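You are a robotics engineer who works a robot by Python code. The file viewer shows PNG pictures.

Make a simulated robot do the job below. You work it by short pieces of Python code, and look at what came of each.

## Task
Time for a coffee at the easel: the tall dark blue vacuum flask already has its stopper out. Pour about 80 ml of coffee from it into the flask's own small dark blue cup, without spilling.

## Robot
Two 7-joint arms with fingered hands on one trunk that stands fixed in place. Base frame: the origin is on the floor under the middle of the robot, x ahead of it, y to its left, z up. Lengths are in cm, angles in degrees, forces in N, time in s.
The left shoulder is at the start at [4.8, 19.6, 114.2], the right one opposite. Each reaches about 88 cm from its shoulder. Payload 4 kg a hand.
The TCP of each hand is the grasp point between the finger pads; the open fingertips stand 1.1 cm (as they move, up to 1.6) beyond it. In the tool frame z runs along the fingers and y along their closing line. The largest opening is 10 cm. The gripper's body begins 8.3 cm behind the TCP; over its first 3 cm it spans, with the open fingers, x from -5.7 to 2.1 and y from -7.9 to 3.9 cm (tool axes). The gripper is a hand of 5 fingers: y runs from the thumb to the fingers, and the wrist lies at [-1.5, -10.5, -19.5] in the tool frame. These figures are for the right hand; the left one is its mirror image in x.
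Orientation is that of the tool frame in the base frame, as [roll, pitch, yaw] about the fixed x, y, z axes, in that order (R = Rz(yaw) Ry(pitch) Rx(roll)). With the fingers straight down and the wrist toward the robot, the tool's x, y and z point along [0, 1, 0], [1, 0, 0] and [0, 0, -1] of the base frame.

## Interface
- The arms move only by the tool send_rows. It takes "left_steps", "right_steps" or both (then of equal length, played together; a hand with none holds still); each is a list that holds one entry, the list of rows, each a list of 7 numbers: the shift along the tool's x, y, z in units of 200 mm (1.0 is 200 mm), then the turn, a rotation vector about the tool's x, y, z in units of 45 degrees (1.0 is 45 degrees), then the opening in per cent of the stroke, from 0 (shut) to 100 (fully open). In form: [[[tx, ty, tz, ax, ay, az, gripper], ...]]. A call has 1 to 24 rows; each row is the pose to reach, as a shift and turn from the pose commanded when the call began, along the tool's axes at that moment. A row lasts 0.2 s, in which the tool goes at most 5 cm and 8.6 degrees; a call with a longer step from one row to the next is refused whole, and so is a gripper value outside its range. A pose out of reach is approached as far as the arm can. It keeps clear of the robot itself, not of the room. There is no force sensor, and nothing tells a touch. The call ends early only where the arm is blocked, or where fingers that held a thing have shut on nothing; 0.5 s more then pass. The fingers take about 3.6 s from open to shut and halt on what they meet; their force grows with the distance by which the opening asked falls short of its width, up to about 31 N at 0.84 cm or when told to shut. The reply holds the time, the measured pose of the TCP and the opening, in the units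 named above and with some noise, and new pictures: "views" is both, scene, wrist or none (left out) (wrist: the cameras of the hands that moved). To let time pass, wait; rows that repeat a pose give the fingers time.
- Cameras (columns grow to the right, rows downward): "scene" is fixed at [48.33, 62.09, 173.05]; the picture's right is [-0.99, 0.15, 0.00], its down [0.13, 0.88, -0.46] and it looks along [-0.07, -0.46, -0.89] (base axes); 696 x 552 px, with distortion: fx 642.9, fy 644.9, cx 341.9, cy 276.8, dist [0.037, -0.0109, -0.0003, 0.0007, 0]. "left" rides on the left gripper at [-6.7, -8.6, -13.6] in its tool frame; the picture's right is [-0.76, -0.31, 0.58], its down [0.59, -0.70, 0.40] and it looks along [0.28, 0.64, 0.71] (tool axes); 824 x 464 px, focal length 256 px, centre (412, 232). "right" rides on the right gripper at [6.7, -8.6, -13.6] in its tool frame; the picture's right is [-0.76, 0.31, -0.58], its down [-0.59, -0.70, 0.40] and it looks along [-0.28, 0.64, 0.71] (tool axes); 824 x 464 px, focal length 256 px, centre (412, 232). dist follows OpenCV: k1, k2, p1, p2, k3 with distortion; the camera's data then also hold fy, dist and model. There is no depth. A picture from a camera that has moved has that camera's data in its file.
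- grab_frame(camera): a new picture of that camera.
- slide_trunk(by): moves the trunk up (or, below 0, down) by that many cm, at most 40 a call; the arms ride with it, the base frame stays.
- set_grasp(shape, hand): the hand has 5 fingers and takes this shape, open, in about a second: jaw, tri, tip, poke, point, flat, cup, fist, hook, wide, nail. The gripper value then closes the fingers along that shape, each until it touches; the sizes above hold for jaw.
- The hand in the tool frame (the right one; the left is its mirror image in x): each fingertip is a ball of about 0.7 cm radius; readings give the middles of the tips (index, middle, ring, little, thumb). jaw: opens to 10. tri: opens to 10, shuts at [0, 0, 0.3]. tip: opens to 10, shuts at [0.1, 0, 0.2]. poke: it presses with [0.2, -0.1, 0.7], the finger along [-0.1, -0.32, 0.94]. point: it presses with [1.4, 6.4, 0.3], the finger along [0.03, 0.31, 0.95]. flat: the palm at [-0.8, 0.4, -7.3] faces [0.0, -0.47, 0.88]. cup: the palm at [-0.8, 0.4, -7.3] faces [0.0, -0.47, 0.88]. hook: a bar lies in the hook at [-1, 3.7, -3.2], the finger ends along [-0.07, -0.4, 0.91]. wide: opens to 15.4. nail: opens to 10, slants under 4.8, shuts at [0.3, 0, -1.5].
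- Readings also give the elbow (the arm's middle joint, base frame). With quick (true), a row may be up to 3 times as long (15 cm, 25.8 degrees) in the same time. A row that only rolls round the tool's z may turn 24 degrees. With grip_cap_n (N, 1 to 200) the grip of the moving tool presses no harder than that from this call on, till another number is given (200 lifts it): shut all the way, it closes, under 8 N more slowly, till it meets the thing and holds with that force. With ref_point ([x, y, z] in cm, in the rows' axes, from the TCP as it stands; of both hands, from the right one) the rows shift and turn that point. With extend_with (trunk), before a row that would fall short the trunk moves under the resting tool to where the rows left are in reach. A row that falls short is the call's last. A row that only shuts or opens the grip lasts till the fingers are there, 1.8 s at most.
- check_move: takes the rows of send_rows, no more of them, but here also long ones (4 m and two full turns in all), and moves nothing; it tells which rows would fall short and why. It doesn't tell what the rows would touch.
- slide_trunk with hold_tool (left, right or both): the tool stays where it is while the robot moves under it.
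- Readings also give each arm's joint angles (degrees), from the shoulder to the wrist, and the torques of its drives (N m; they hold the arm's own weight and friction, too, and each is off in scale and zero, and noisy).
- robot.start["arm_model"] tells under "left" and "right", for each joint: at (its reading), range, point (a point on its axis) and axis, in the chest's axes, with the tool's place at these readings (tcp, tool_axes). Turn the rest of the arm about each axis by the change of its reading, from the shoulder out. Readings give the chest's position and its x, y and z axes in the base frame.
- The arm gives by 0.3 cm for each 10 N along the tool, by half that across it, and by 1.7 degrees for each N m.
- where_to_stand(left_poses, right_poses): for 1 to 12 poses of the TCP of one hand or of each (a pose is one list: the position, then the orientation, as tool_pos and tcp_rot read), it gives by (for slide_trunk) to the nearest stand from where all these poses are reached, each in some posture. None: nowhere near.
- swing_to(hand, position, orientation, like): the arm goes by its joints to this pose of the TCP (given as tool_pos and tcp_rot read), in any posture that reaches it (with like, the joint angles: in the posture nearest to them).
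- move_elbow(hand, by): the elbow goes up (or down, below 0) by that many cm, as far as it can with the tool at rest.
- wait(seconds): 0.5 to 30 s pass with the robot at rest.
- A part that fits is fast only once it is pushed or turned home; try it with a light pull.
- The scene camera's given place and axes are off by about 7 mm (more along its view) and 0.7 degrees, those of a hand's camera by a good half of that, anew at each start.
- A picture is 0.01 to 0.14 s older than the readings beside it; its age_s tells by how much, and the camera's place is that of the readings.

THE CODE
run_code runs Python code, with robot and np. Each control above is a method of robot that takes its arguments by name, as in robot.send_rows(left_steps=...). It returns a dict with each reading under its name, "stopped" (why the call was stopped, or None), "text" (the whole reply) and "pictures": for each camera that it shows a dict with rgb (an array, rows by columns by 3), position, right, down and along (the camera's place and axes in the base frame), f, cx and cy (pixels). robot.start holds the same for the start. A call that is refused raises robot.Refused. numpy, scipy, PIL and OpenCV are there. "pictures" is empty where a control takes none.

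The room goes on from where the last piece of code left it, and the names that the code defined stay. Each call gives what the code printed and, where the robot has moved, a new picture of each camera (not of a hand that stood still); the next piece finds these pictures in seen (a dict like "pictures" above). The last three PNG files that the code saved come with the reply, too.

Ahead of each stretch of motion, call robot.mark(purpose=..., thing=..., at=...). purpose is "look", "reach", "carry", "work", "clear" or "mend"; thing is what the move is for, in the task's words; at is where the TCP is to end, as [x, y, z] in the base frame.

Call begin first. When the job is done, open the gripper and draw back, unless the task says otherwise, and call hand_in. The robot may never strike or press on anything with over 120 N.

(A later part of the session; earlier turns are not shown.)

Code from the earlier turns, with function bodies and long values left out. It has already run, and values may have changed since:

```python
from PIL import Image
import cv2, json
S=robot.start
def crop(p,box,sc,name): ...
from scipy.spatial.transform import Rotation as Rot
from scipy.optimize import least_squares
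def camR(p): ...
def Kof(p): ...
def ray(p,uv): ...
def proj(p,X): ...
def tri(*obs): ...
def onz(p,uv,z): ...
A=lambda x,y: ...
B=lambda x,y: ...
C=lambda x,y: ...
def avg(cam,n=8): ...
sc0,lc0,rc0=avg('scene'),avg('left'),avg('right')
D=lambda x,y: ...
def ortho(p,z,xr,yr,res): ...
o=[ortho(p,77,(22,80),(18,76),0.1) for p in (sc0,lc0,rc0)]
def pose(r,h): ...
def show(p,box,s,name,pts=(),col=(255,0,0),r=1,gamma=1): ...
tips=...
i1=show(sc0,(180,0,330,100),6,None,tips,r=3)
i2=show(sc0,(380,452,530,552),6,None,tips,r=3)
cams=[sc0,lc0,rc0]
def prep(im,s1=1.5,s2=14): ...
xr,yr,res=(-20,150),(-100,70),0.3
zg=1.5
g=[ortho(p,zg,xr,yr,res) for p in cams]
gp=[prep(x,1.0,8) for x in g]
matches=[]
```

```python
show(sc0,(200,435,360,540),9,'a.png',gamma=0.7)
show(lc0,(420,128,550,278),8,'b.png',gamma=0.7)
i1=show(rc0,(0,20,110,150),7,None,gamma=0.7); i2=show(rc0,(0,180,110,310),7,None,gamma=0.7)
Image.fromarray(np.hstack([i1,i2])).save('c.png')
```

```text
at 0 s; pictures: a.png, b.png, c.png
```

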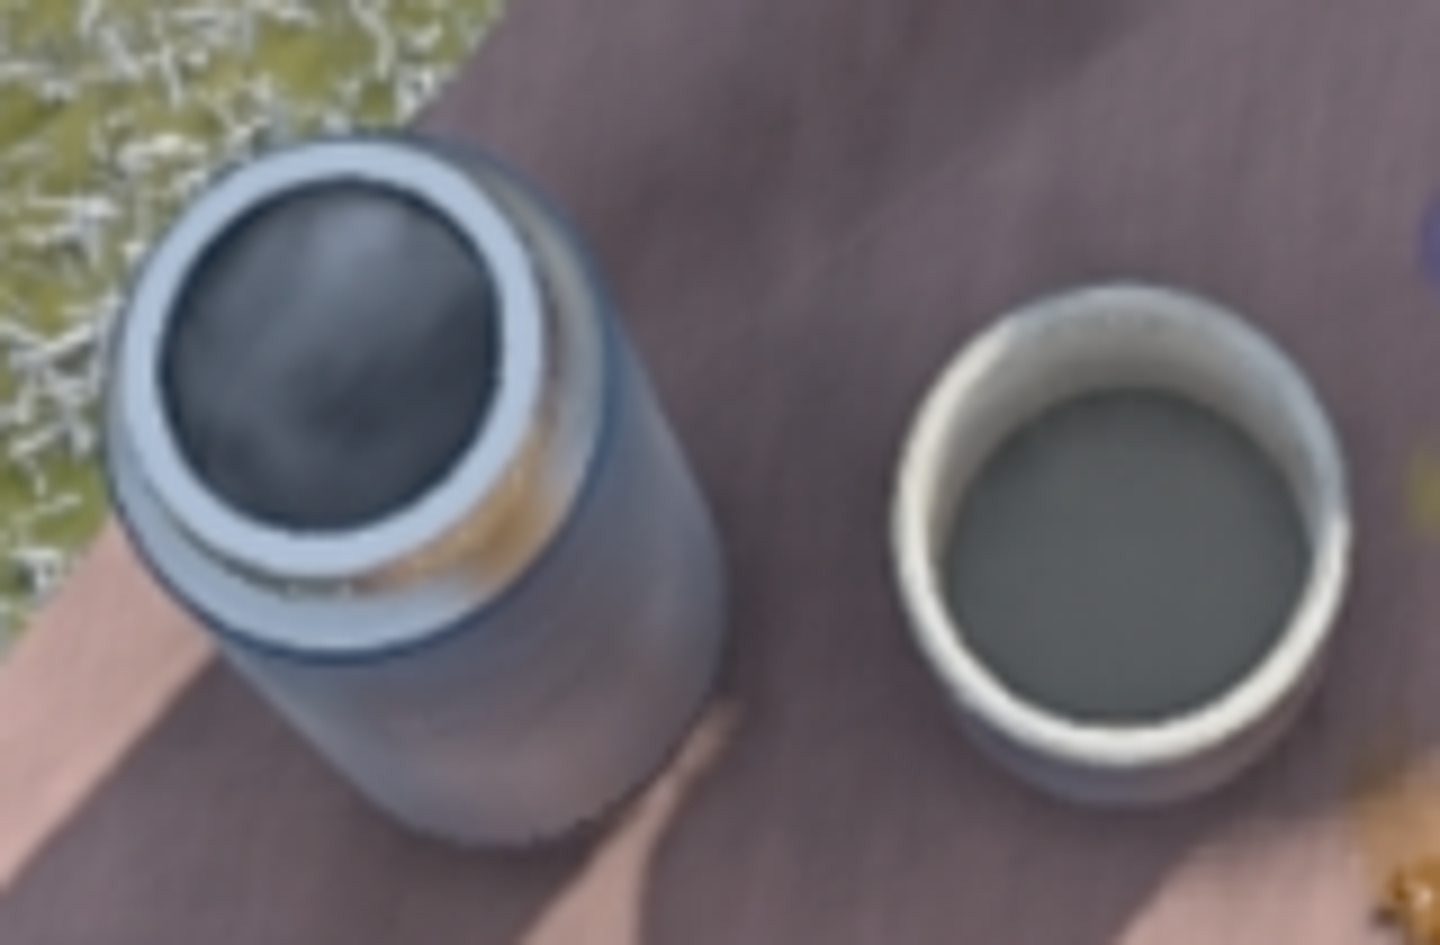

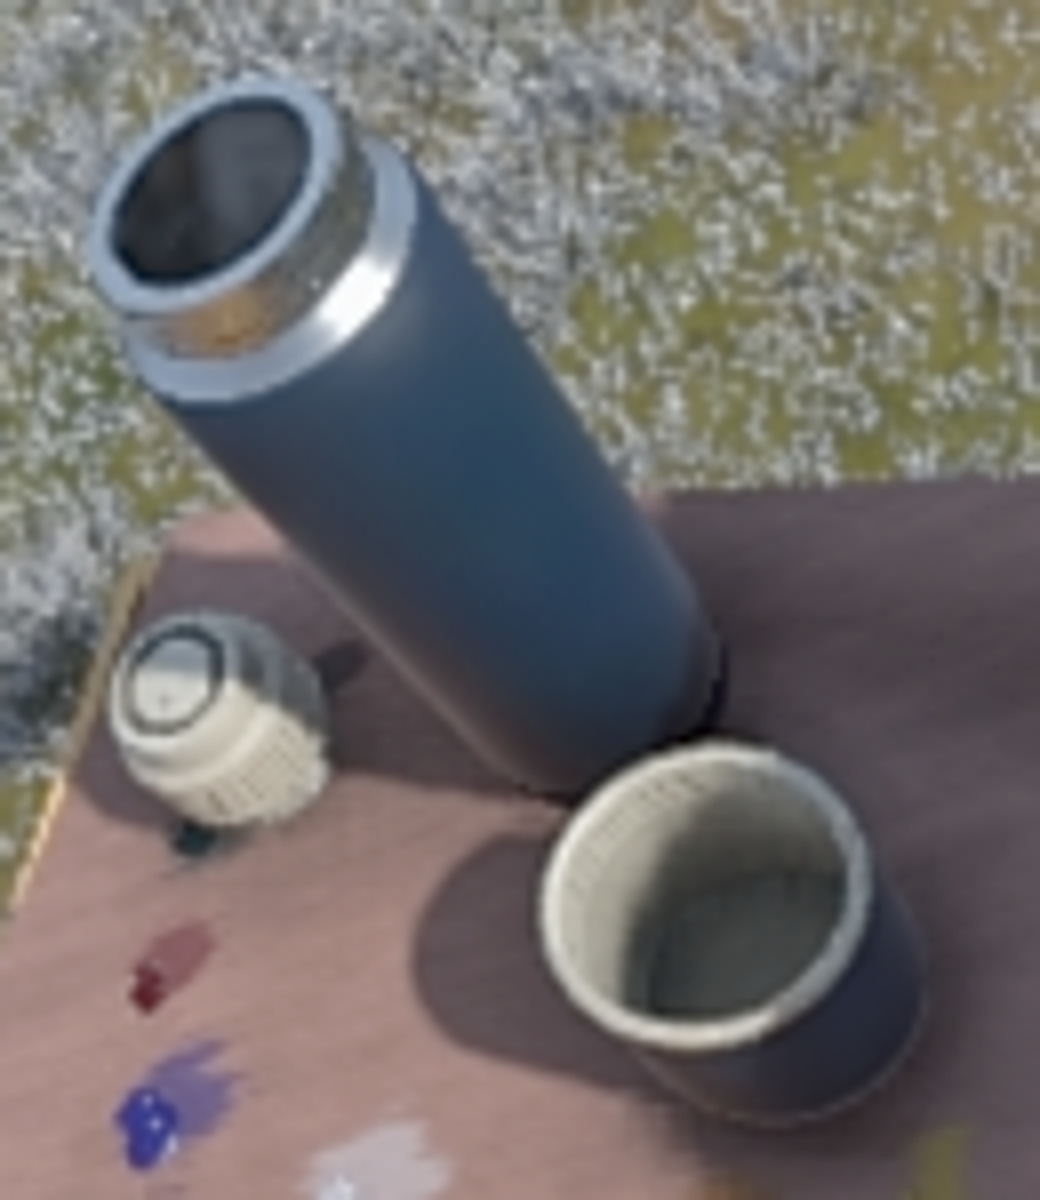

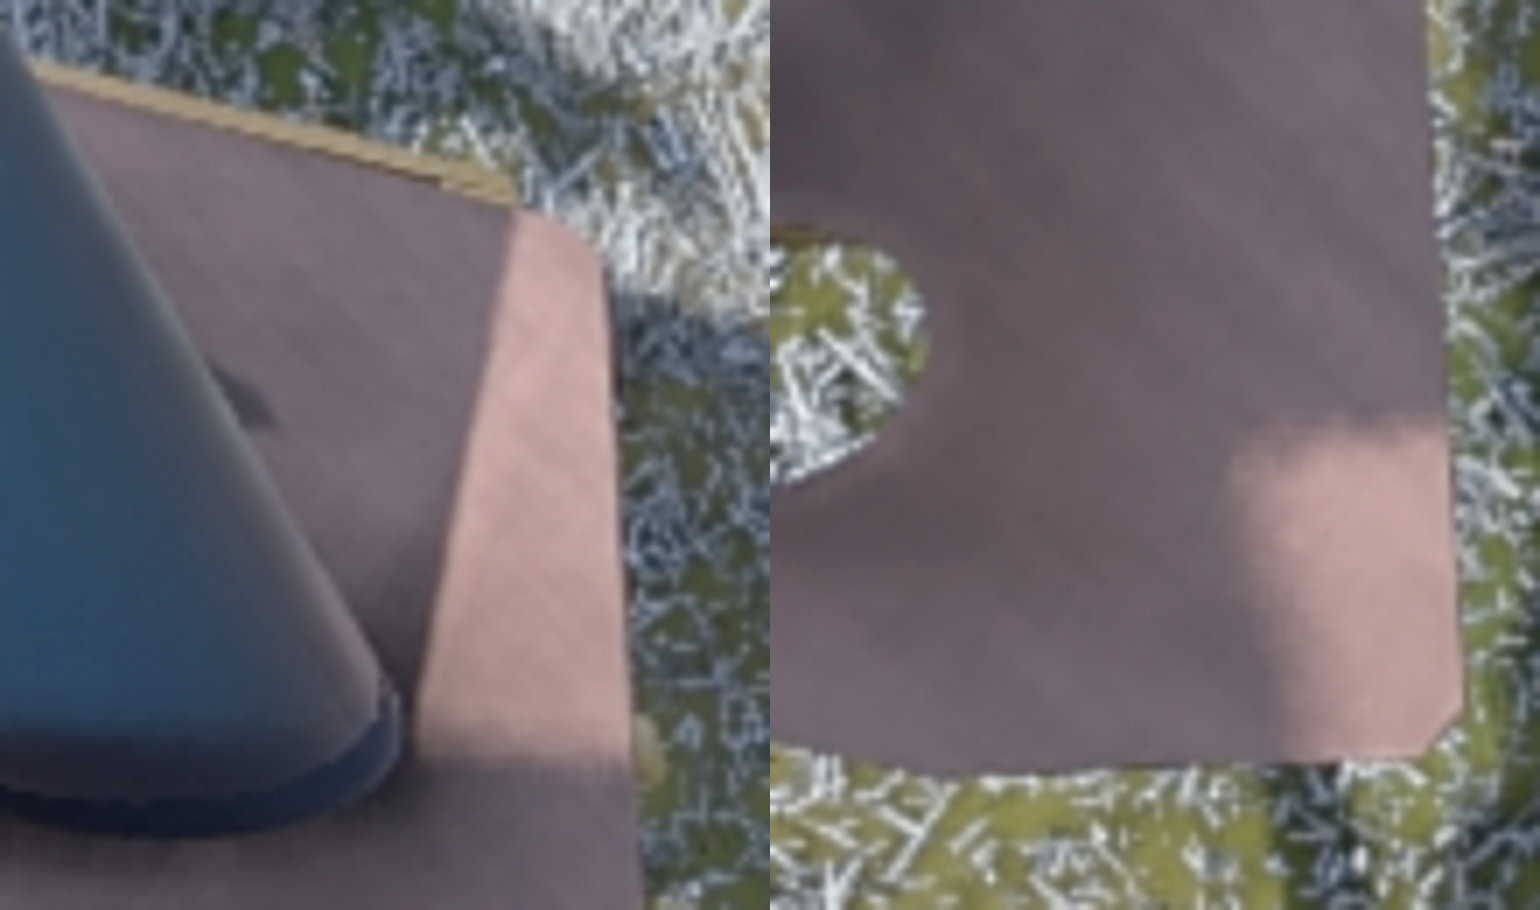

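```python
def Z(box,s): return lambda pts:np.array([[box[0]+(x+.5)/s-.5,box[1]+(y+.5)/s-.5] for x,y in pts])
za=Z((200,435),9); zb=Z((420,128),8); zc=Z((0,20),7); zd=Z((-110,180),7)
from scipy.ndimage import map_coordinates
def ell_edges(p,pts,sign,n=48,w=2.0):
    (cx,cy),(a,b),ang=cv2.fitEllipse(np.array(pts,np.float32)); ang=np.radians(ang)
    gray=p['rgb'].astype(float).mean(-1); out=[]
    for t in np.linspace(0,2*np.pi,n,endpoint=False):
        Rm=np.array([[np.cos(ang),-np.sin(ang)],[np.sin(ang),np.cos(ang)]])
        q=np.array([cx,cy])+Rm@[a/2*np.cos(t),b/2*np.sin(t)]; nn=Rm@[np.cos(t)/a,np.sin(t)/b]; nn/=np.linalg.norm(nn)
        s=np.arange(-w,w+.01,.1); L=q+s[:,None]*nn
        v=map_coordinates(gray,[L[:,1],L[:,0]],order=3); gd=np.gradient(v)*sign; k=gd.argmax()
        if 0<k<len(s)-1: out.append(L[k])
    return np.array(out)
E={}
E['mi',0]=ell_edges(sc0,za([(158,365),(335,175),(503,345),(320,533),(205,240),(460,470),(200,485),(455,220)]),1)
E['mi',1]=ell_edges(lc0,zb([(110,235),(160,285),(250,252),(312,150),(265,97),(170,135)]),1)
E['mo',0]=za([(542,345),(500,490),(420,558),(320,578),(220,555),(150,485),(350,138),(440,160),(510,235),(122,360)])
E['mo',1]=zb([(150,316),(215,300),(280,255),(328,190),(343,130),(260,76),(90,240)])
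E['sh',0]=za([(340,650),(250,632),(170,575),(120,490),(440,630),(530,565),(590,470),(603,380)])
E['sh',1]=zb([(200,402),(270,385),(340,340),(395,275),(415,200),(150,385)])
E['co',0]=ell_edges(sc0,za([(893,520),(1120,283),(1350,525),(1120,765),(955,690),(1290,685),(960,355),(1285,355)]),-1)
E['co',1]=ell_edges(lc0,zb([(542,910),(720,742),(872,880),(690,1048),(590,1005),(820,985),(600,790),(830,785)]),-1)
E['ci',0]=za([(1120,728),(1030,705),(965,645),(933,560),(1210,705),(1275,645),(1312,550)])
E['ci',1]=zb([(690,1020),(760,1003),(820,950),(848,880),(635,1010)])
E['cf',0]=za([(1130,388),(1040,408),(975,470),(945,550),(1220,412),(1280,470),(1308,540)])
E['cf',1]=zb([(645,1000),(660,935),(710,885),(770,870),(830,880)])
E['cb',0]=za([(1130,807),(1050,790),(985,745),(1220,785),(1285,730)])
E['cb',1]=zb([(780,1125),(715,1110),(670,1080),(860,1095),(910,1040),(927,985)])
E['fb',0]=za([(505,850),(430,835),(590,822),(660,770),(715,690),(727,610)])
E['fb',1]=zb([(520,792),(560,804),(715,725),(727,680)])
E['fb',2]=zc([(40,815),(120,835),(200,838),(280,828),(350,800),(395,755),(400,715)])
PT={'orange':[(0,A(903,612)),(1,B(574,912))],'blue':[(0,A(952,310)),(1,B(878,845))],'yellow':[(0,A(932,442)),(1,B(740,882))]}
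def o77(k,x,y): return proj(cams[k],[80-y*.1,76-(x-580*k)*.1,77])
Image.fromarray(np.hstack([show(sc0,(295,335,365,440),8,None,gamma=.7),show(lc0,(565,160,680,265),8,None,gamma=.7)])).save('a.png')
Image.fromarray(np.hstack([show(lc0,(340,170,500,420),4,None,tips,r=2,gamma=.7),show(rc0,(330,170,490,420),4,None,tips,r=2,gamma=.7)])).save('b.png')
```

```text
at 0 s; pictures: a.png, b.png
```

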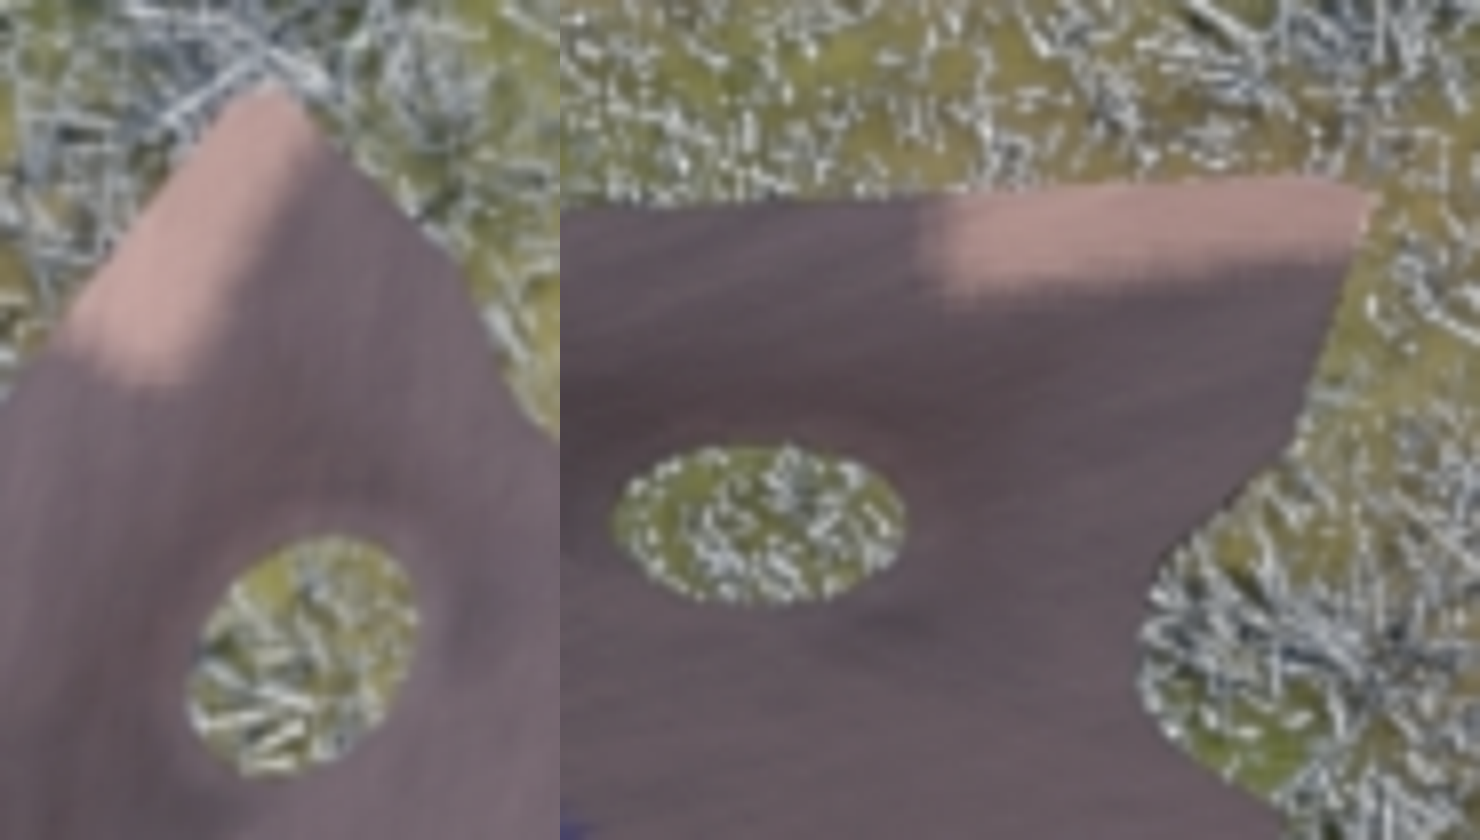

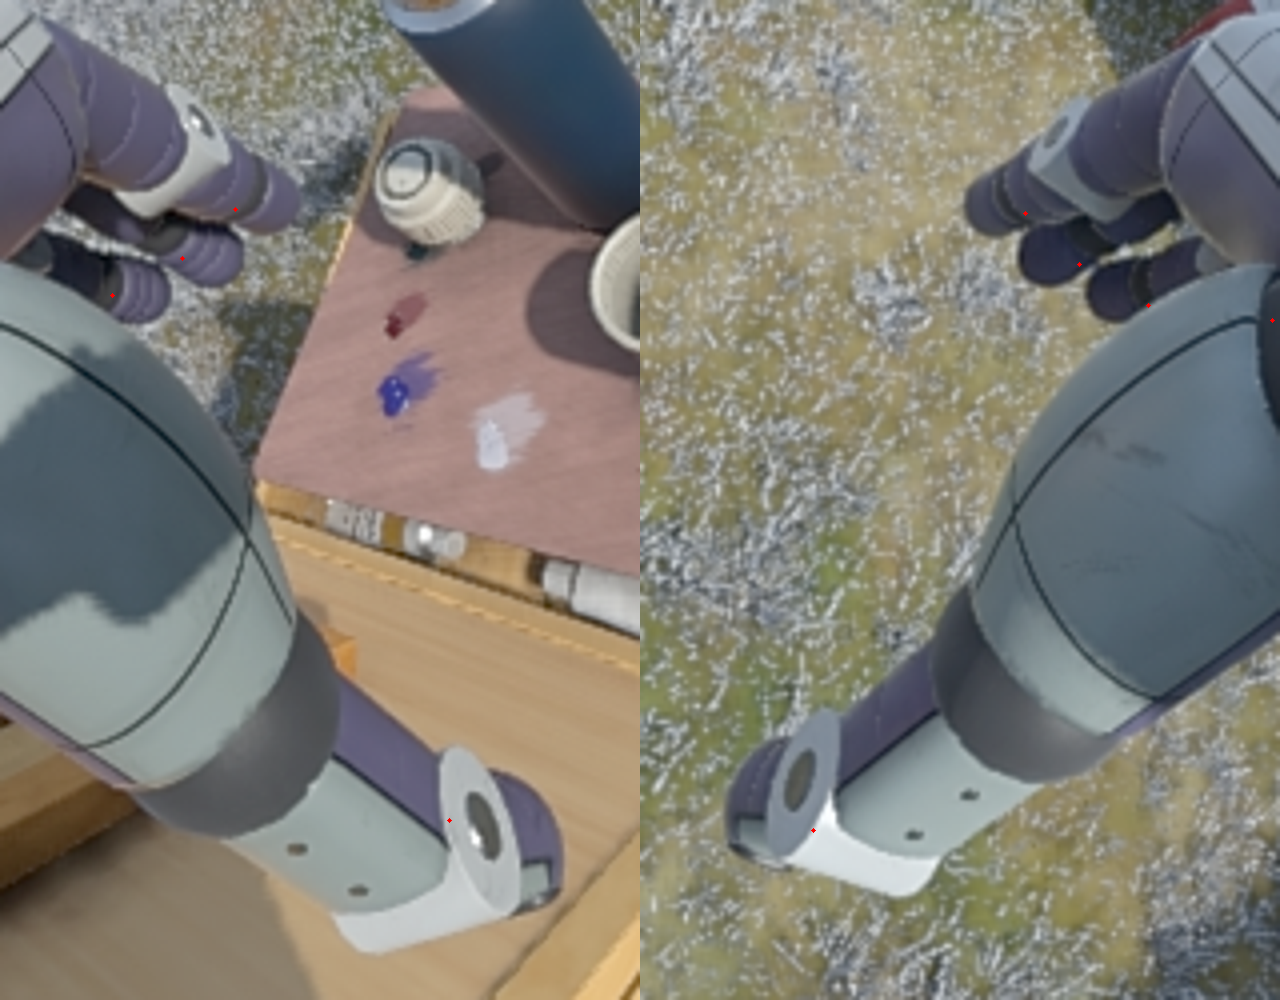

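```python
ze=Z((295,335),8); zf=Z((565-70,160),8); zl=Z((340,170),4); zr=Z((330-160,170),4); zs=Z((180,0),6)
PT['hole']=[(0,ze([(303,657)])[0]),(1,zf([(760,524)])[0])]
PT['k1']=[(0,ze([(285,88)])[0]),(1,zf([(1372,195)])[0]),(2,zd([(1420,755)])[0])]
PT['k2']=[(0,ze([(240,98)])[0]),(1,zf([(1318,178)])[0]),(2,zd([(1462,708)])[0])]
PT['k3']=[(0,ze([(456,270)])[0]),(1,zf([(1290,447)])[0]),(2,zd([(950,778)])[0])]
PT['k4']=[(1,zb([(176,525)])[0]),(2,zc([(560,222)])[0])]
PT['dark']=[(1,zb([(365,648)])[0]),(2,zc([(277,422)])[0])]
HP={'tdisc':[(1,zl([(483,825)])[0]),(2,zr([(800,779)])[0]),(0,zs([(760,348)])[0])],
    'idisc':[(1,zl([(199,120)])[0]),(2,zr([(1055,133)])[0]),(0,zs([(246,360)])[0])]}
HP0={'tdisc':[1,-6,-1.5],'idisc':[1.6,5.8,-4]}
def adj(p,x):
    q=dict(p); R=camR(p); q['position']=p['position']+x[:3]@R
    R2=Rot.from_rotvec(np.radians(x[3:6])).as_matrix()@R
    q['right'],q['down'],q['along']=R2; return q
GM={ij:(np.array([proj(cams[ij[0]],m[2]) for m in matches if m[:2]==ij and m[4]>.55]),np.array([proj(cams[ij[1]],m[3]) for m in matches if m[:2]==ij and m[4]>.55])) for ij in [(0,1),(0,2),(1,2)]}
names=dict(zp=77,zg=1.5,fx=58,fy=46,zm=99,rmi=2.2,rmo=2.8,zsh=96,rsh=3.4,rfb=3.4,cx=48.6,cy=46.7,zc=83,rco=3.5,rci=3.1,zcf=77.5,rcf=3,rcb=3.3)
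nk=list(names)
def circ(p,uv,c,z,r):
    X=onz(p,uv,z); d=X[:,:2]-c; Y=X.copy(); n=np.linalg.norm(d,axis=1); Y[:,:2]=c+d/n[:,None]*r
    return np.linalg.norm(proj(p,Y)-uv,axis=1)*np.sign(n-r)
pl,Rl=pose(S,'left'); pr,Rr=pose(S,'right')
def circles(v):
    f=np.array([v['fx'],v['fy']]); c=np.array([v['cx'],v['cy']])
    return dict(mi=(f,v['zm'],v['rmi']),mo=(f,v['zm'],v['rmo']),sh=(f,v['zsh'],v['rsh']),fb=(f,v['zp']+.2,v['rfb']),co=(c,v['zc']-.1,v['rco']),ci=(c,v['zc']-.05,v['rci']),cf=(c,v['zcf'],v['rcf']),cb=(c,v['zp']+.2,v['rcb']))
def resid(x):
    cs=[adj(cams[i],x[6*i:6*i+6]) for i in range(3)]; v=dict(zip(nk,x[18:18+len(nk)])); r=[]
    r+=list(x[0:6]/[.4,.4,.7,.4,.4,.4])+list(x[6:12]/[.25,.25,.35,.25,.25,.25])+list(x[12:18]/[.25,.25,.35,.25,.25,.25])
    r.append((v['zg']-1)/1.0); r.append((v['zcf']-v['zp']-.5)/.4)
    for (i,j),(u1,u2) in GM.items(): r+=list(((onz(cs[i],u1,v['zg'])-onz(cs[j],u2,v['zg']))[:,:2]/.4).ravel())
    CC=circles(v)
    for (k,i),uv in E.items(): r+=list(circ(cs[i],uv,*CC[k])/(0.7 if k in('fb','cb','cf') else .5))
    for k,ob in PT.items():
        Xs=np.array([onz(cs[i],uv,v['zp']-(.2 if k=='hole' else 0)) for i,uv in ob]); r+=list(((Xs-Xs.mean(0))[:,:2]/.12).ravel())
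    for n,(k,ob) in enumerate(HP.items()):
        q=x[18+len(nk)+3*n:][:3]
        for i,uv in ob:
            W=pl+Rl@(q*[-1,1,1]) if i==1 else pr+Rr@q
            r+=list((proj(cs[i],W)-uv)/(1.5 if i else 1))
    return np.array(r)
x0=np.r_[np.zeros(18),list(names.values()),HP0['tdisc'],HP0['idisc']]
sol=least_squares(resid,x0,loss='soft_l1',f_scale=2); x=sol.x
sd=np.sqrt(np.diag(np.linalg.inv(sol.jac.T@sol.jac)))
print(sol.cost,len(sol.fun)); print(x[:18].reshape(3,6)); print(sd[:18].reshape(3,6))
V=dict(zip(nk,x[18:])); print({k:(round(V[k],2),round(s,2)) for k,s in zip(nk,sd[18:])}); print(x[-6:])
off=x[:18].reshape(3,6).copy(); cs=[adj(cams[i],off[i]) for i in range(3)]
def ring(c,z,r,n=60):
    t=np.linspace(0,2*np.pi,n,endpoint=False); return np.c_[c[0]+r*np.cos(t),c[1]+r*np.sin(t),np.full(n,z)]
pts=np.vstack([ring(*c) for c in circles(V).values()])
show(cs[0],(200,435,360,540),7,'a.png',pts,gamma=0.7); show(cs[1],(420,128,550,278),6,'b.png',pts,gamma=0.7);
```

```text
63.75589952509456 759
[[ 0.4   0.32  1.46 -0.31 -0.26  0.41]
 [-0.23  0.03  0.7   0.09  0.29  0.11]
 [ 0.17 -0.   -0.44  0.28 -0.26 -0.19]]
[[0.25 0.19 0.39 0.08 0.1  0.12]
 [0.16 0.17 0.28 0.11 0.09 0.1 ]
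 [0.17 0.16 0.28 0.12 0.11 0.1 ]]
{'zp': (np.float64(78.3), np.float64(0.34)), 'zg': (np.float64(1.2), np.float64(0.71)), 'fx': (np.float64(56.74), np.float64(0.28)), 'fy': (np.float64(46.21), np.float64(0.11)), 'zm': (np.float64(98.94), np.float64(0.28)), 'rmi': (np.float64(2.11), np.float64(0.01)), 'rmo': (np.float64(2.59), np.float64(0.02)), 'zsh': (np.float64(96.84), np.float64(0.29)), 'rsh': (np.float64(3.1), np.float64(0.03)), 'rfb': (np.float64(3.17), np.float64(0.04)), 'cx': (np.float64(47.4), np.float64(0.27)), 'cy': (np.float64(47.05), np.float64(0.12)), 'zc': (np.float64(84.39), np.float64(0.32)), 'rco': (np.float64(3.28), np.float64(0.02)), 'rci': (np.float64(2.81), np.float64(0.03)), 'zcf': (np.float64(78.95), np.float64(0.39)), 'rcf': (np.float64(2.84), np.float64(0.05)), 'rcb': (np.float64(3.13), np.float64(0.04))}
[ 1.14 -5.99 -1.72  1.86  4.18 -3.39]
at 0 s; pictures: a.png, b.png
```

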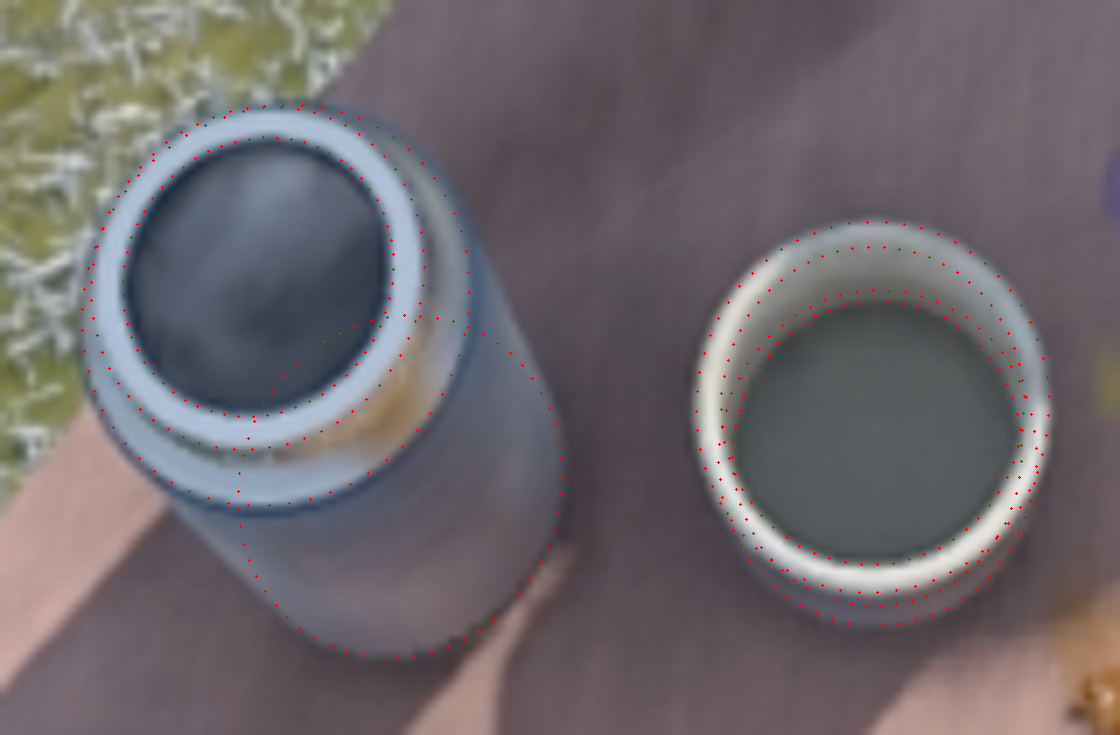

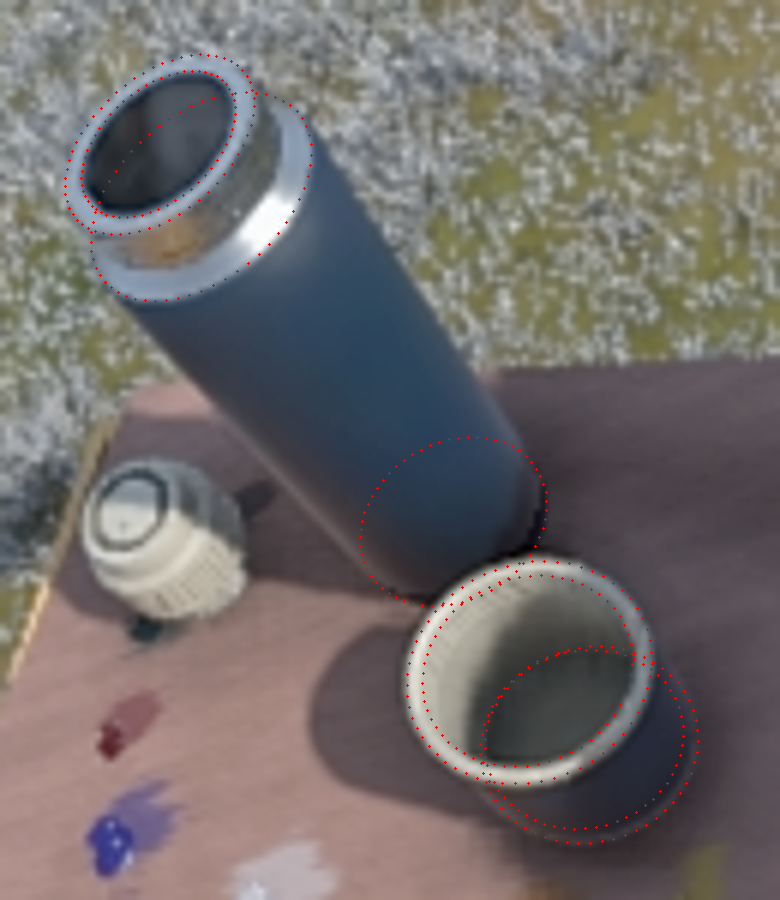

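```python
def stretch(p,box,s,lo,hi):
    q=dict(p); q['rgb']=np.clip((p['rgb'].astype(float)-lo)/(hi-lo)*255,0,255).astype(np.uint8); return show(q,box,s,None)
Image.fromarray(np.hstack([stretch(sc0,(210,448,264,502),12,15,110),stretch(lc0,(428,133,464,169),18,5,80)])).save('a.png')
# palette and lid
for n,uv in dict(c1=D(1214,162),c2=D(630,188),c3=D(528,440),c4=D(1115,588)).items(): print(n,onz(cs[1],uv,V['zp']))
print('stopper',onz(cs[1],zb([(255,755)])[0],V['zp']+.3))
Lc=tri((cs[1],(200+1018/3,270+228/3)),)[0] if False else onz(cs[1],(200+1018/3,270+228/3),80)
c1=onz(cs[1],D(528,440),V['zp']);c2=onz(cs[1],D(1115,588),V['zp'])
e=onz(cs[1],(200+625/3,270+88/3),80)-Lc; e/=np.linalg.norm(e); print('lid corner',Lc,'edge dir',e)
d=ray(cs[1],(200+765/3,270+580/3)); t=((Lc-cs[1]['position'])@e)/(d@e); print('lid side pt',cs[1]['position']+t*d)
d=ray(cs[0],(380+620/4,480+286/4)); t=((Lc-cs[0]['position'])@e)/(d@e); print('lid side pt',cs[0]['position']+t*d)
def Rside(th,hand='right'):
    a=np.array([np.cos(np.radians(th)),np.sin(np.radians(th)),0]); x=np.array([0,0,1. if hand=='right' else -1.]); return np.c_[x,np.cross(a,x),a]
eul=lambda R:Rot.from_matrix(R).as_euler('xyz',degrees=True)
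import warnings; warnings.filterwarnings('ignore')
F=np.array([V['fx'],V['fy'],89.2])
for th in (60,70,80,90,100):
    R=Rside(th); p=F+R[:,2]*1.0
    r=robot.where_to_stand(right_poses=[list(map(float,np.r_[p,eul(R)]))]); print(th,r['text'])
for th in (0,20,40):
    R=Rside(th,'left'); p=F+R[:,2]*1.0
    r=robot.where_to_stand(left_poses=[list(map(float,np.r_[p,eul(R)]))]); print('L',th,r['text'])
```

```text
c1 [43.97 24.31 78.3 ]
c2 [71.38 52.89 78.3 ]
c3 [54.9  72.03 78.3 ]
c4 [28.38 43.03 78.3 ]
stopper [61.72 54.57 78.6 ]
lid corner [32.54 52.45 80.  ] edge dir [0.71 0.7  0.  ]
lid side pt [25.01 60.07 99.93]
lid side pt [26.64 58.43 99.08]
60 by: None
70 by: None
80 by: None
90 by: -30.0
100 by: -30.0
L 0 by: 0.0
L 20 by: 0.0
L 40 by: 0.0
at 0 s; pictures: scene, a.png
```

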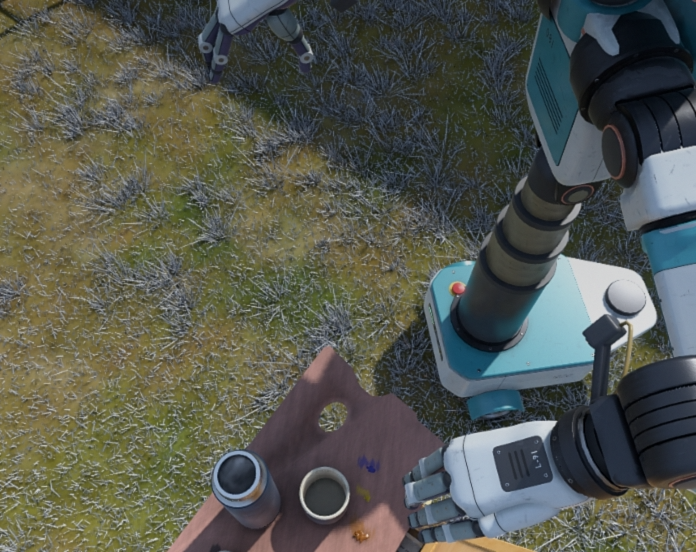

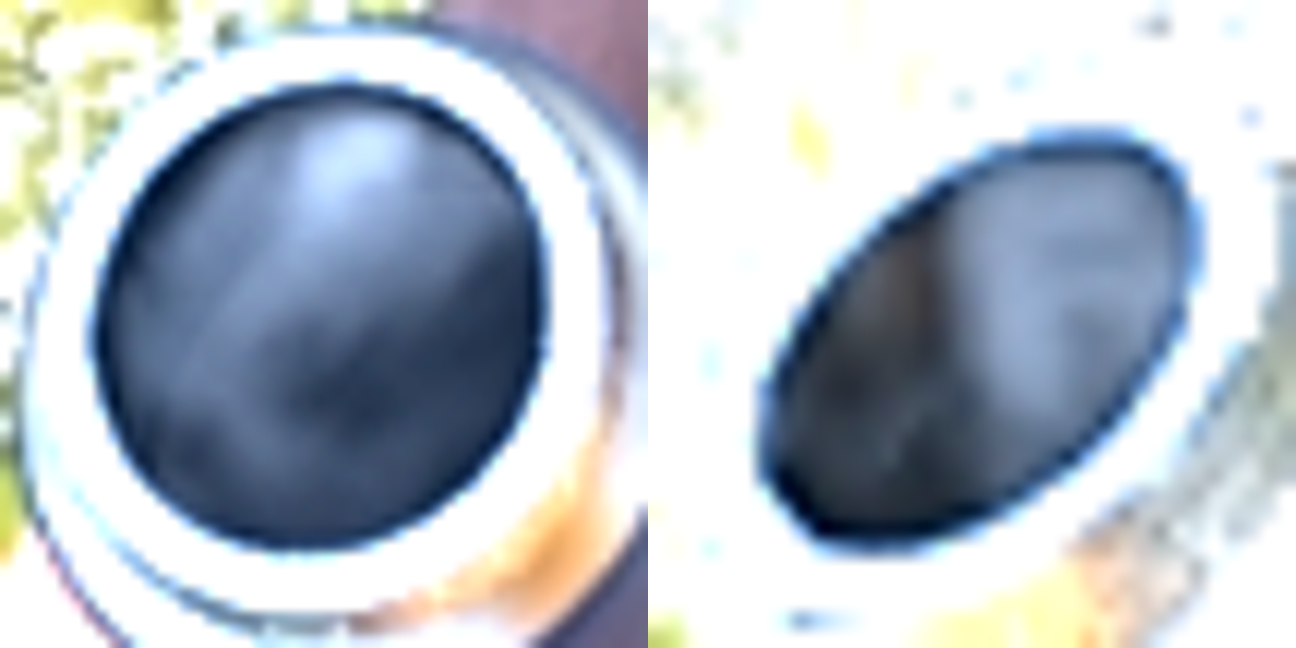

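```python
AM=S['arm_model']['left']
def fk(q,st=S):
    C=np.array(st['chest axes']).T; c=np.array(st['chest position'])
    Rm=np.eye(3); t=np.zeros(3); pts=[]
    for i in range(7):
        a=np.array(AM['axis'][i]); a/=np.linalg.norm(a); p=np.array(AM['point'][i]); pts.append(c+C@(Rm@p+t))
        Ri=Rot.from_rotvec(a*np.radians(q[i]-AM['at'][i])).as_matrix()
        t=t+Rm@(p-Ri@p); Rm=Rm@Ri
    return c+C@(Rm@np.array(AM['tcp'])+t), C@Rm@np.array(AM['tool_axes']).T, np.array(pts)
def ik(p,R,q0,st=S):
    rg=np.array(AM['range'])
    def f(q):
        a,b,_=fk(q,st); return np.r_[a-p,Rot.from_matrix(b@R.T).as_rotvec()*40,(q-q0)*0.01]
    s=least_squares(f,np.clip(q0,rg[:,0]+.1,rg[:,1]-.1),bounds=(rg[:,0],rg[:,1])); return s.x,np.linalg.norm(s.fun[:6])
def mkrows(p0,R0,poses,g):
    gs=g if np.ndim(g) else [g]*len(poses)
    return [[*map(float,R0.T@(p-p0)/20),*map(float,np.degrees(Rot.from_matrix(R0.T@R).as_rotvec())/45),float(gg)] for (p,R),gg in zip(poses,gs)]
Rz=lambda d:Rot.from_euler('z',d,degrees=True).as_matrix()
from scipy.spatial.transform import Slerp
def slerp(Ra,Rb,t): return Ra@Rot.from_rotvec(Rot.from_matrix(Ra.T@Rb).as_rotvec()*t).as_matrix()
CUP=np.array([V['cx'],V['cy'],V['zc']])
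print(fk(S['left_joint angles'])[0])
for th in (15,30,45):
    Rg=Rside(th,'left'); pg=np.array([V['fx'],V['fy'],91.8])+Rg[:,2]*1.0
    lip=np.array([-7.1,2.6,-1.0])
    key=[(pl,Rl),(pg-Rg[:,2]*10+[0,0,2],Rg),(pg,Rg),(pg+[0,-2,5],Rg)]
    for ph,h in ((45,7),(70,3),(92,2)):
        R=Rg@Rz(-ph); key.append((CUP+[0,0,h]-Rg[:,1]*1-R@lip,R))
    print(th,'axis up at end',-key[-1][1][:,0],robot.check_move(left_steps=[mkrows(pl,Rl,key[1:],100)])['text'])
    q=np.array(S['left_joint angles'])
    for (pa,Ra),(pb,Rb) in zip(key,key[1:]):
        for t in np.linspace(0,1,9)[1:]: q,e=ik(pa+(pb-pa)*t,slerp(Ra,Rb,t),q)
        pt=fk(q)[2]; print('  ',pb,q.round(0),round(e,2),'elbow',pt[3].round(0),'wrist',pt[5].round(0))
```

```text
[ 33.96  52.37 110.56]
15 axis up at end [-0.26  0.97 -0.03] every row is in reach
left fingertips at the last pose, as now bent (base frame): [[50.3, 39.9, 83.9], [51.1, 38.3, 83.8], [51.2, 36.6, 83.7], [49.5, 34.6, 84.3], [50.7, 39.7, 95.2]]
   [48.05 43.89 93.8 ] [ 10. -23.  35. 125. -38. -24. 103.] 0.08 elbow [10.  8. 82.] wrist [32. 29. 92.]
   [57.7  46.47 91.8 ] [ 28. -21.  44. 104. -49. -15. 107.] 0.0 elbow [19.  9. 85.] wrist [42. 31. 90.]
   [57.7  44.47 96.8 ] [ 28. -22.  38. 111. -47. -24. 102.] 0.0 elbow [20.  9. 85.] wrist [42. 29. 95.]
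   [50.4  39.72 88.21] [ 12. -23.  30. 125. -27. -52. 129.] 0.0 elbow [11.  8. 83.] wrist [34. 26. 95.]
   [50.58 39.04 87.4 ] [ 17. -23.  36. 128. -11. -68. 136.] 0.0 elbow [14.  8. 83.] wrist [33. 29. 97.]
   [50.44 39.58 89.24] [ 25. -21.  45. 130.   3. -85. 143.] 0.0 elbow [18. 10. 84.] wrist [ 32.  33. 100.]
30 axis up at end [-0.5   0.87 -0.03] every row is in reach
left fingertips at the last pose, as now bent (base frame): [[52.0, 40.9, 83.9], [53.2, 39.6, 83.8], [53.7, 37.9, 83.7], [52.7, 35.6, 84.3], [52.4, 40.8, 95.2]]
   [48.94 41.71 93.8 ] [ 12. -23.  23. 118. -86. -40. 143.] 0.04 elbow [11.  7. 83.] wrist [37. 23. 92.]
   [57.61 46.71 91.8 ] [ 25. -13.  27.  97. -89. -41. 152.] 0.0 elbow [18. 14. 83.] wrist [46. 28. 90.]
   [57.61 44.71 96.8 ] [ 27. -16.  26. 103. -85. -42. 141.] 0.0 elbow [20. 11. 84.] wrist [46. 26. 95.]
   [52.19 40.75 88.21] [ 18. -23.  26. 116. -54. -55. 154.] 0.0 elbow [14.  7. 84.] wrist [40. 24. 95.]
   [52.54 40.14 87.4 ] [ 20. -23.  30. 120. -33. -63. 158.] 0.0 elbow [16.  8. 84.] wrist [38. 26. 97.]
   [52.27 40.62 89.24] [ 25. -22.  38. 125. -15. -74. 160.] 0.0 elbow [18.  8. 85.] wrist [ 36.  30. 100.]
45 axis up at end [-0.71  0.71 -0.03] left hand would fall short: row 1 (row 1: joint 4 at its end (1 is at the shoulder); short by 14.2 cm and 80.0 degrees; another posture of the arm reaches the last pose; with extend_with the robot looks for a place from which the rows are in reach)
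left fingertips at the last pose, as now bent (base frame): [[53.4, 42.3, 83.9], [54.9, 41.4, 83.8], [55.9, 39.9, 83.7], [55.4, 37.3, 84.3], [53.8, 42.4, 95.2]]
   [50.38 39.85 93.8 ] [  19.  -21.   17.  105. -104.  -62.  156.] 0.02 elbow [15.  8. 84.] wrist [44. 19. 92.]
   [57.45 46.92 91.8 ] [  31.  -11.   23.   86. -100.  -61.  162.] 0.0 elbow [22. 15. 85.] wrist [51. 26. 90.]
   [57.45 44.92 96.8 ] [  33.  -14.   22.   92. -100.  -61.  154.] 0.0 elbow [23. 13. 86.] wrist [51. 24. 95.]
   [53.66 42.2  88.21] [ 27. -23.  27. 104. -74. -61. 172.] 0.2 elbow [19.  8. 85.] wrist [46. 23. 95.]
   [54.16 41.71 87.4 ] [ 29. -23.  31. 111. -50. -64. 172.] 1.75 elbow [20.  8. 86.] wrist [43. 26. 98.]
   [53.76 42.1  89.24] [ 32. -23.  38. 118. -30. -69. 172.] 2.13 elbow [21.  8. 86.] wrist [ 40.  29. 100.]
at 0 s; pictures: scene
```

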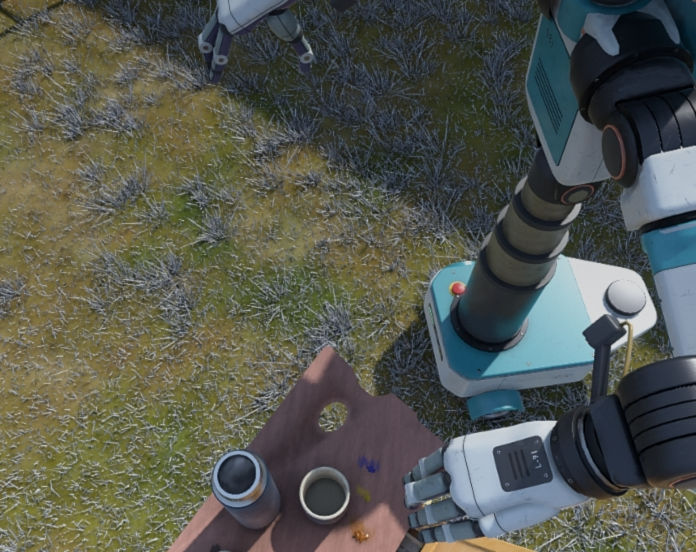

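```python
def ease(t): t=np.clip(t,0,1); return t*t*(3-2*t)
def bez(P,t):
    P=[np.array(p,float) for p in P]
    while len(P)>1: P=[a+(b-a)*t for a,b in zip(P,P[1:])]
    return P[0]
def steps(p0,R0,poses):
    L=[(p0,R0)]+list(poses)
    return np.array([[np.linalg.norm(b[0]-a[0]),np.degrees(Rot.from_matrix(a[1].T@b[1]).magnitude())] for a,b in zip(L,L[1:])])
def approach(th,n):
    Rg=Rside(th,'left'); pg=np.array([V['fx'],V['fy'],91.8])+Rg[:,2]*1.0; pre=pg-Rg[:,2]*9+[0,0,1.5]
    return [(bez([pl,pl+[6,-4,0],pre-Rg[:,2]*4+[0,0,6],pre],ease(t)),slerp(Rl,Rg,ease(t))) for t in np.linspace(0,1,n+1)[1:]],pg,Rg
for th in (10,15,20,25,30):
    key,pg,Rg=approach(th,14)
    key+= [(pg,Rg),(pg+[0,-2,4],Rg)]
    for ph,h in ((20,16),(45,10),(60,4.5),(70,3),(80,2),(92,2)):
        R=Rg@Rz(-ph); key.append((CUP+[0,0,h]-Rg[:,1]*1-R@lip,R))
    print(th,robot.check_move(left_steps=[mkrows(pl,Rl,key,100)])['text'].split('\n')[0])
key,pg,Rg=approach(20,22); print(steps(pl,Rl,key).max(0))
for p,R in key[::3]: print(p,'wrist',p+R@[1.5,-10.5,-19.5],'cam',p+R@[-6.7,-8.6,-13.6])
rng=np.random.default_rng(0); rg=np.array(AM['range'])
R=Rg@Rz(-80)
for nm,(p,R) in dict(grasp=(pg,Rg),pour=(CUP+[0,0,2]-Rg[:,1]*1-R@lip,R)).items():
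    out=[]
    for i in range(40):
        q,e=ik(p,R,rng.uniform(rg[:,0],rg[:,1]))
        if e<.2: out.append((fk(q)[2][3],q))
    print(nm)
    for el,q in sorted(out,key=lambda o:o[0][1])[::2]: print('  ',el.round(0),q.round(0))
```

```text
10 every row is in reach
15 every row is in reach
20 every row is in reach
25 every row is in reach
30 every row is in reach
[1.95 8.99]
[ 34.15  52.37 110.4 ] wrist [ 23.46  53.89 129.8 ] cam [ 25.49  45.68 123.96]
[ 35.59  51.35 110.16] wrist [ 22.51  53.01 128.01] cam [ 26.15  44.69 123.2 ]
[ 38.23  49.31 108.72] wrist [ 21.26  50.12 122.99] cam [ 27.52  42.34 120.57]
[ 41.41  46.76 105.49] wrist [ 21.27  44.6  114.59] cam [ 29.68  38.78 115.63]
[ 44.49  44.57 101.12] wrist [ 23.77  37.62 105.02] cam [ 32.62  34.99 109.55]
[47.   43.44 97.  ] wrist [28.26 31.54 97.33] cam [ 35.81  32.23 104.27]
[48.64 43.33 94.25] wrist [32.62 28.   93.06] cam [ 38.37  30.99 101.04]
[49.22 43.48 93.3 ] wrist [34.49 26.94 91.8 ] cam [ 39.38  30.75 100.  ]
grasp
   [20.  8. 86.] [ 30. -23.  44. 102. -72. -16. 127.]
   [20.  8. 86.] [ 30. -23.  45. 102. 109.  16. -54.]
   [18. 12. 83.] [ 24. -17.  35. 102. -73. -25. 135.]
   [14. 20. 81.] [ 17.  -2.  19. 102. 111.  42. -34.]
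   [12. 28. 82.] [ 13.  14.   5. 102. -62. -58. 155.]
   [12. 37. 86.] [ 15.  32. -12. 102. -52. -74. 167.]
   [13. 41. 88.] [ 17.  40. -20. 102. -47. -80. 172.]
   [13. 41. 88.] [ 17.  40. -20. 102. -47. -81. 172.]
   [16. 47. 96.] [  33.   56.  -49.  102.  -33.  -94. -172.]
   [ 22.  48. 106.] [  71.   61. -100.  102.  -13. -102. -152.]
   [ 21.  48. 104.] [  62.   61.  -89.  102.  -18. -101. -156.]
pour
   [16.  8. 84.] [ 21. -23.  38. 127. -11. -71. 145.]
   [16.  8. 84.] [ 21. -23.  38. 127. -11. -71. 145.]
   [ 36.   8. 121.] [111. -23. 142. 127.  -3. -56.  43.]
   [ 36.   8. 121.] [111. -23. 142. 127.  -3. -56.  43.]
   [ 30.  38. 128.] [-50. 147.  -1. 127.  11. -62. -32.]
   [10. 50. 99.] [  13.   65.  -27.  127.    7.  -76. -114.]
   [ 17.  52. 113.] [ 100.   73. -128.  127.   11.  -71.  -82.]
   [ 15.  52. 109.] [ 70.  76. -95. 127.  10. -73. -91.]
at 0 s; pictures: scene
```

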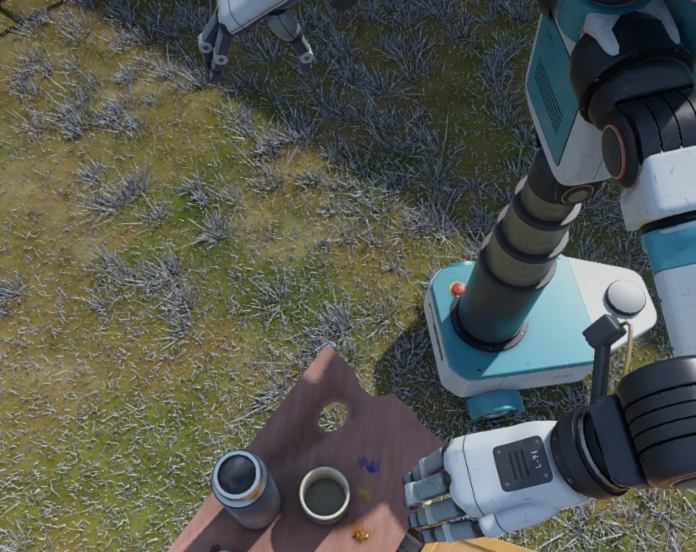

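```python
cur=[pl.copy(),Rl.copy()]; LOG=[]
def go(poses,g,views='none',**kw):
    st=steps(cur[0],cur[1],poses).max(0)
    r=robot.send_rows(left_steps=[mkrows(cur[0],cur[1],poses,g)],views=views,**kw)
    cur[0],cur[1]=np.array(poses[-1][0]),np.array(poses[-1][1]); LOG.append(r); return r
def rep(r):
    p,R=pose(r,'left')
    print('t',r['time_s'],'stopped',r['stopped'],'pos',p,'err',p-cur[0],'rot err(tool)',np.degrees(Rot.from_matrix(cur[1].T@R).as_rotvec()),'w',r['left_gripper_width'])
    print(' q',r['left_joint angles'],'elbow',r['left_elbow'],'tq',r['left_joint torques'],'chest',r['chest position'])
key,pg,Rg=approach(20,24)
robot.mark(purpose='reach',thing='vacuum flask',at=[float(v) for v in pg])
r=go(key,100); rep(r); r1=r
sc1,lc1=avg('scene',4),avg('left',6)
show(adj(lc1,off[1]),(250,0,750,464),2.4,'a.png',pts,gamma=.8)
```

```text
t 6.5 stopped None pos [49.18 43.41 93.45] err [-0.04 -0.07  0.15] rot err(tool) [-0.1   0.04 -0.2 ] w 9.97
 q [0.4, 10.7, 6.3, 121.0, -61.4, -61.2, 149.2] elbow [4.94, 26.27, 80.42] tq [6.24, 4.45, 2.17, 6.15, -0.83, 0.51, -0.17] chest [2.77, 0.05, 114.44]
at 6 s; pictures: scene, left, a.png
```

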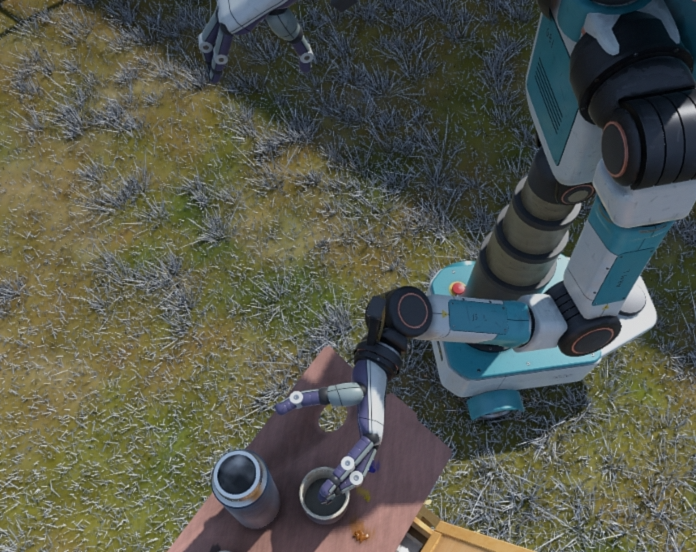

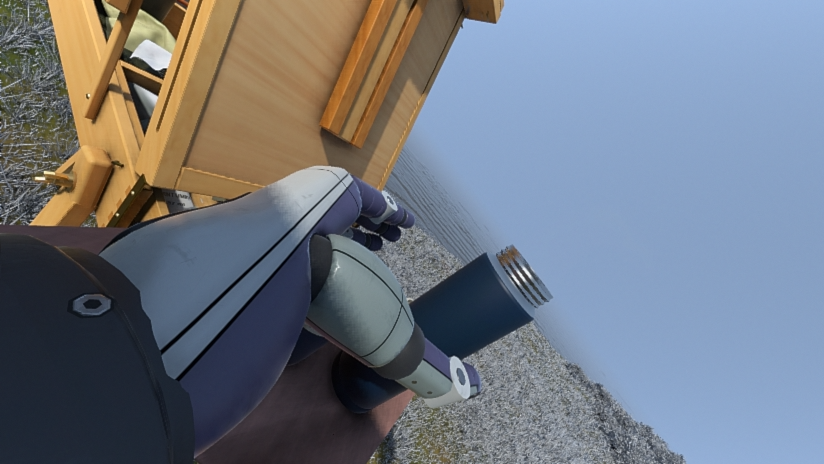

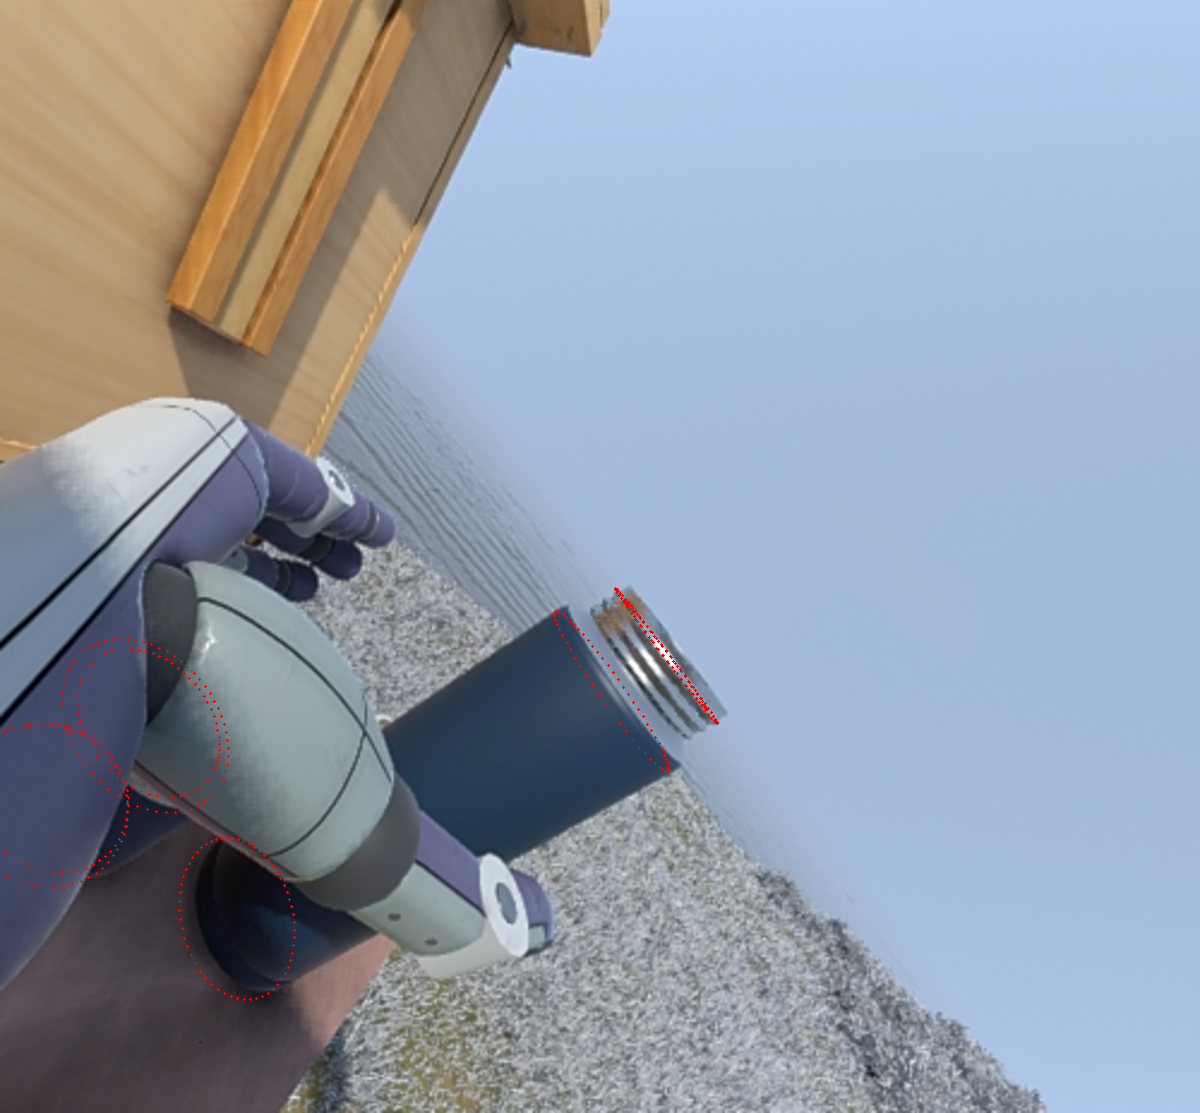

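```python
show(lc1,(400,230,570,370),8,'a.png',gamma=.7)
show(lc1,(275,315,425,425),8,'b.png',gamma=.5)
show(sc1,(265,375,385,515),8,'c.png',gamma=.8)
```

```text
at 6 s; pictures: a.png, b.png, c.png
```

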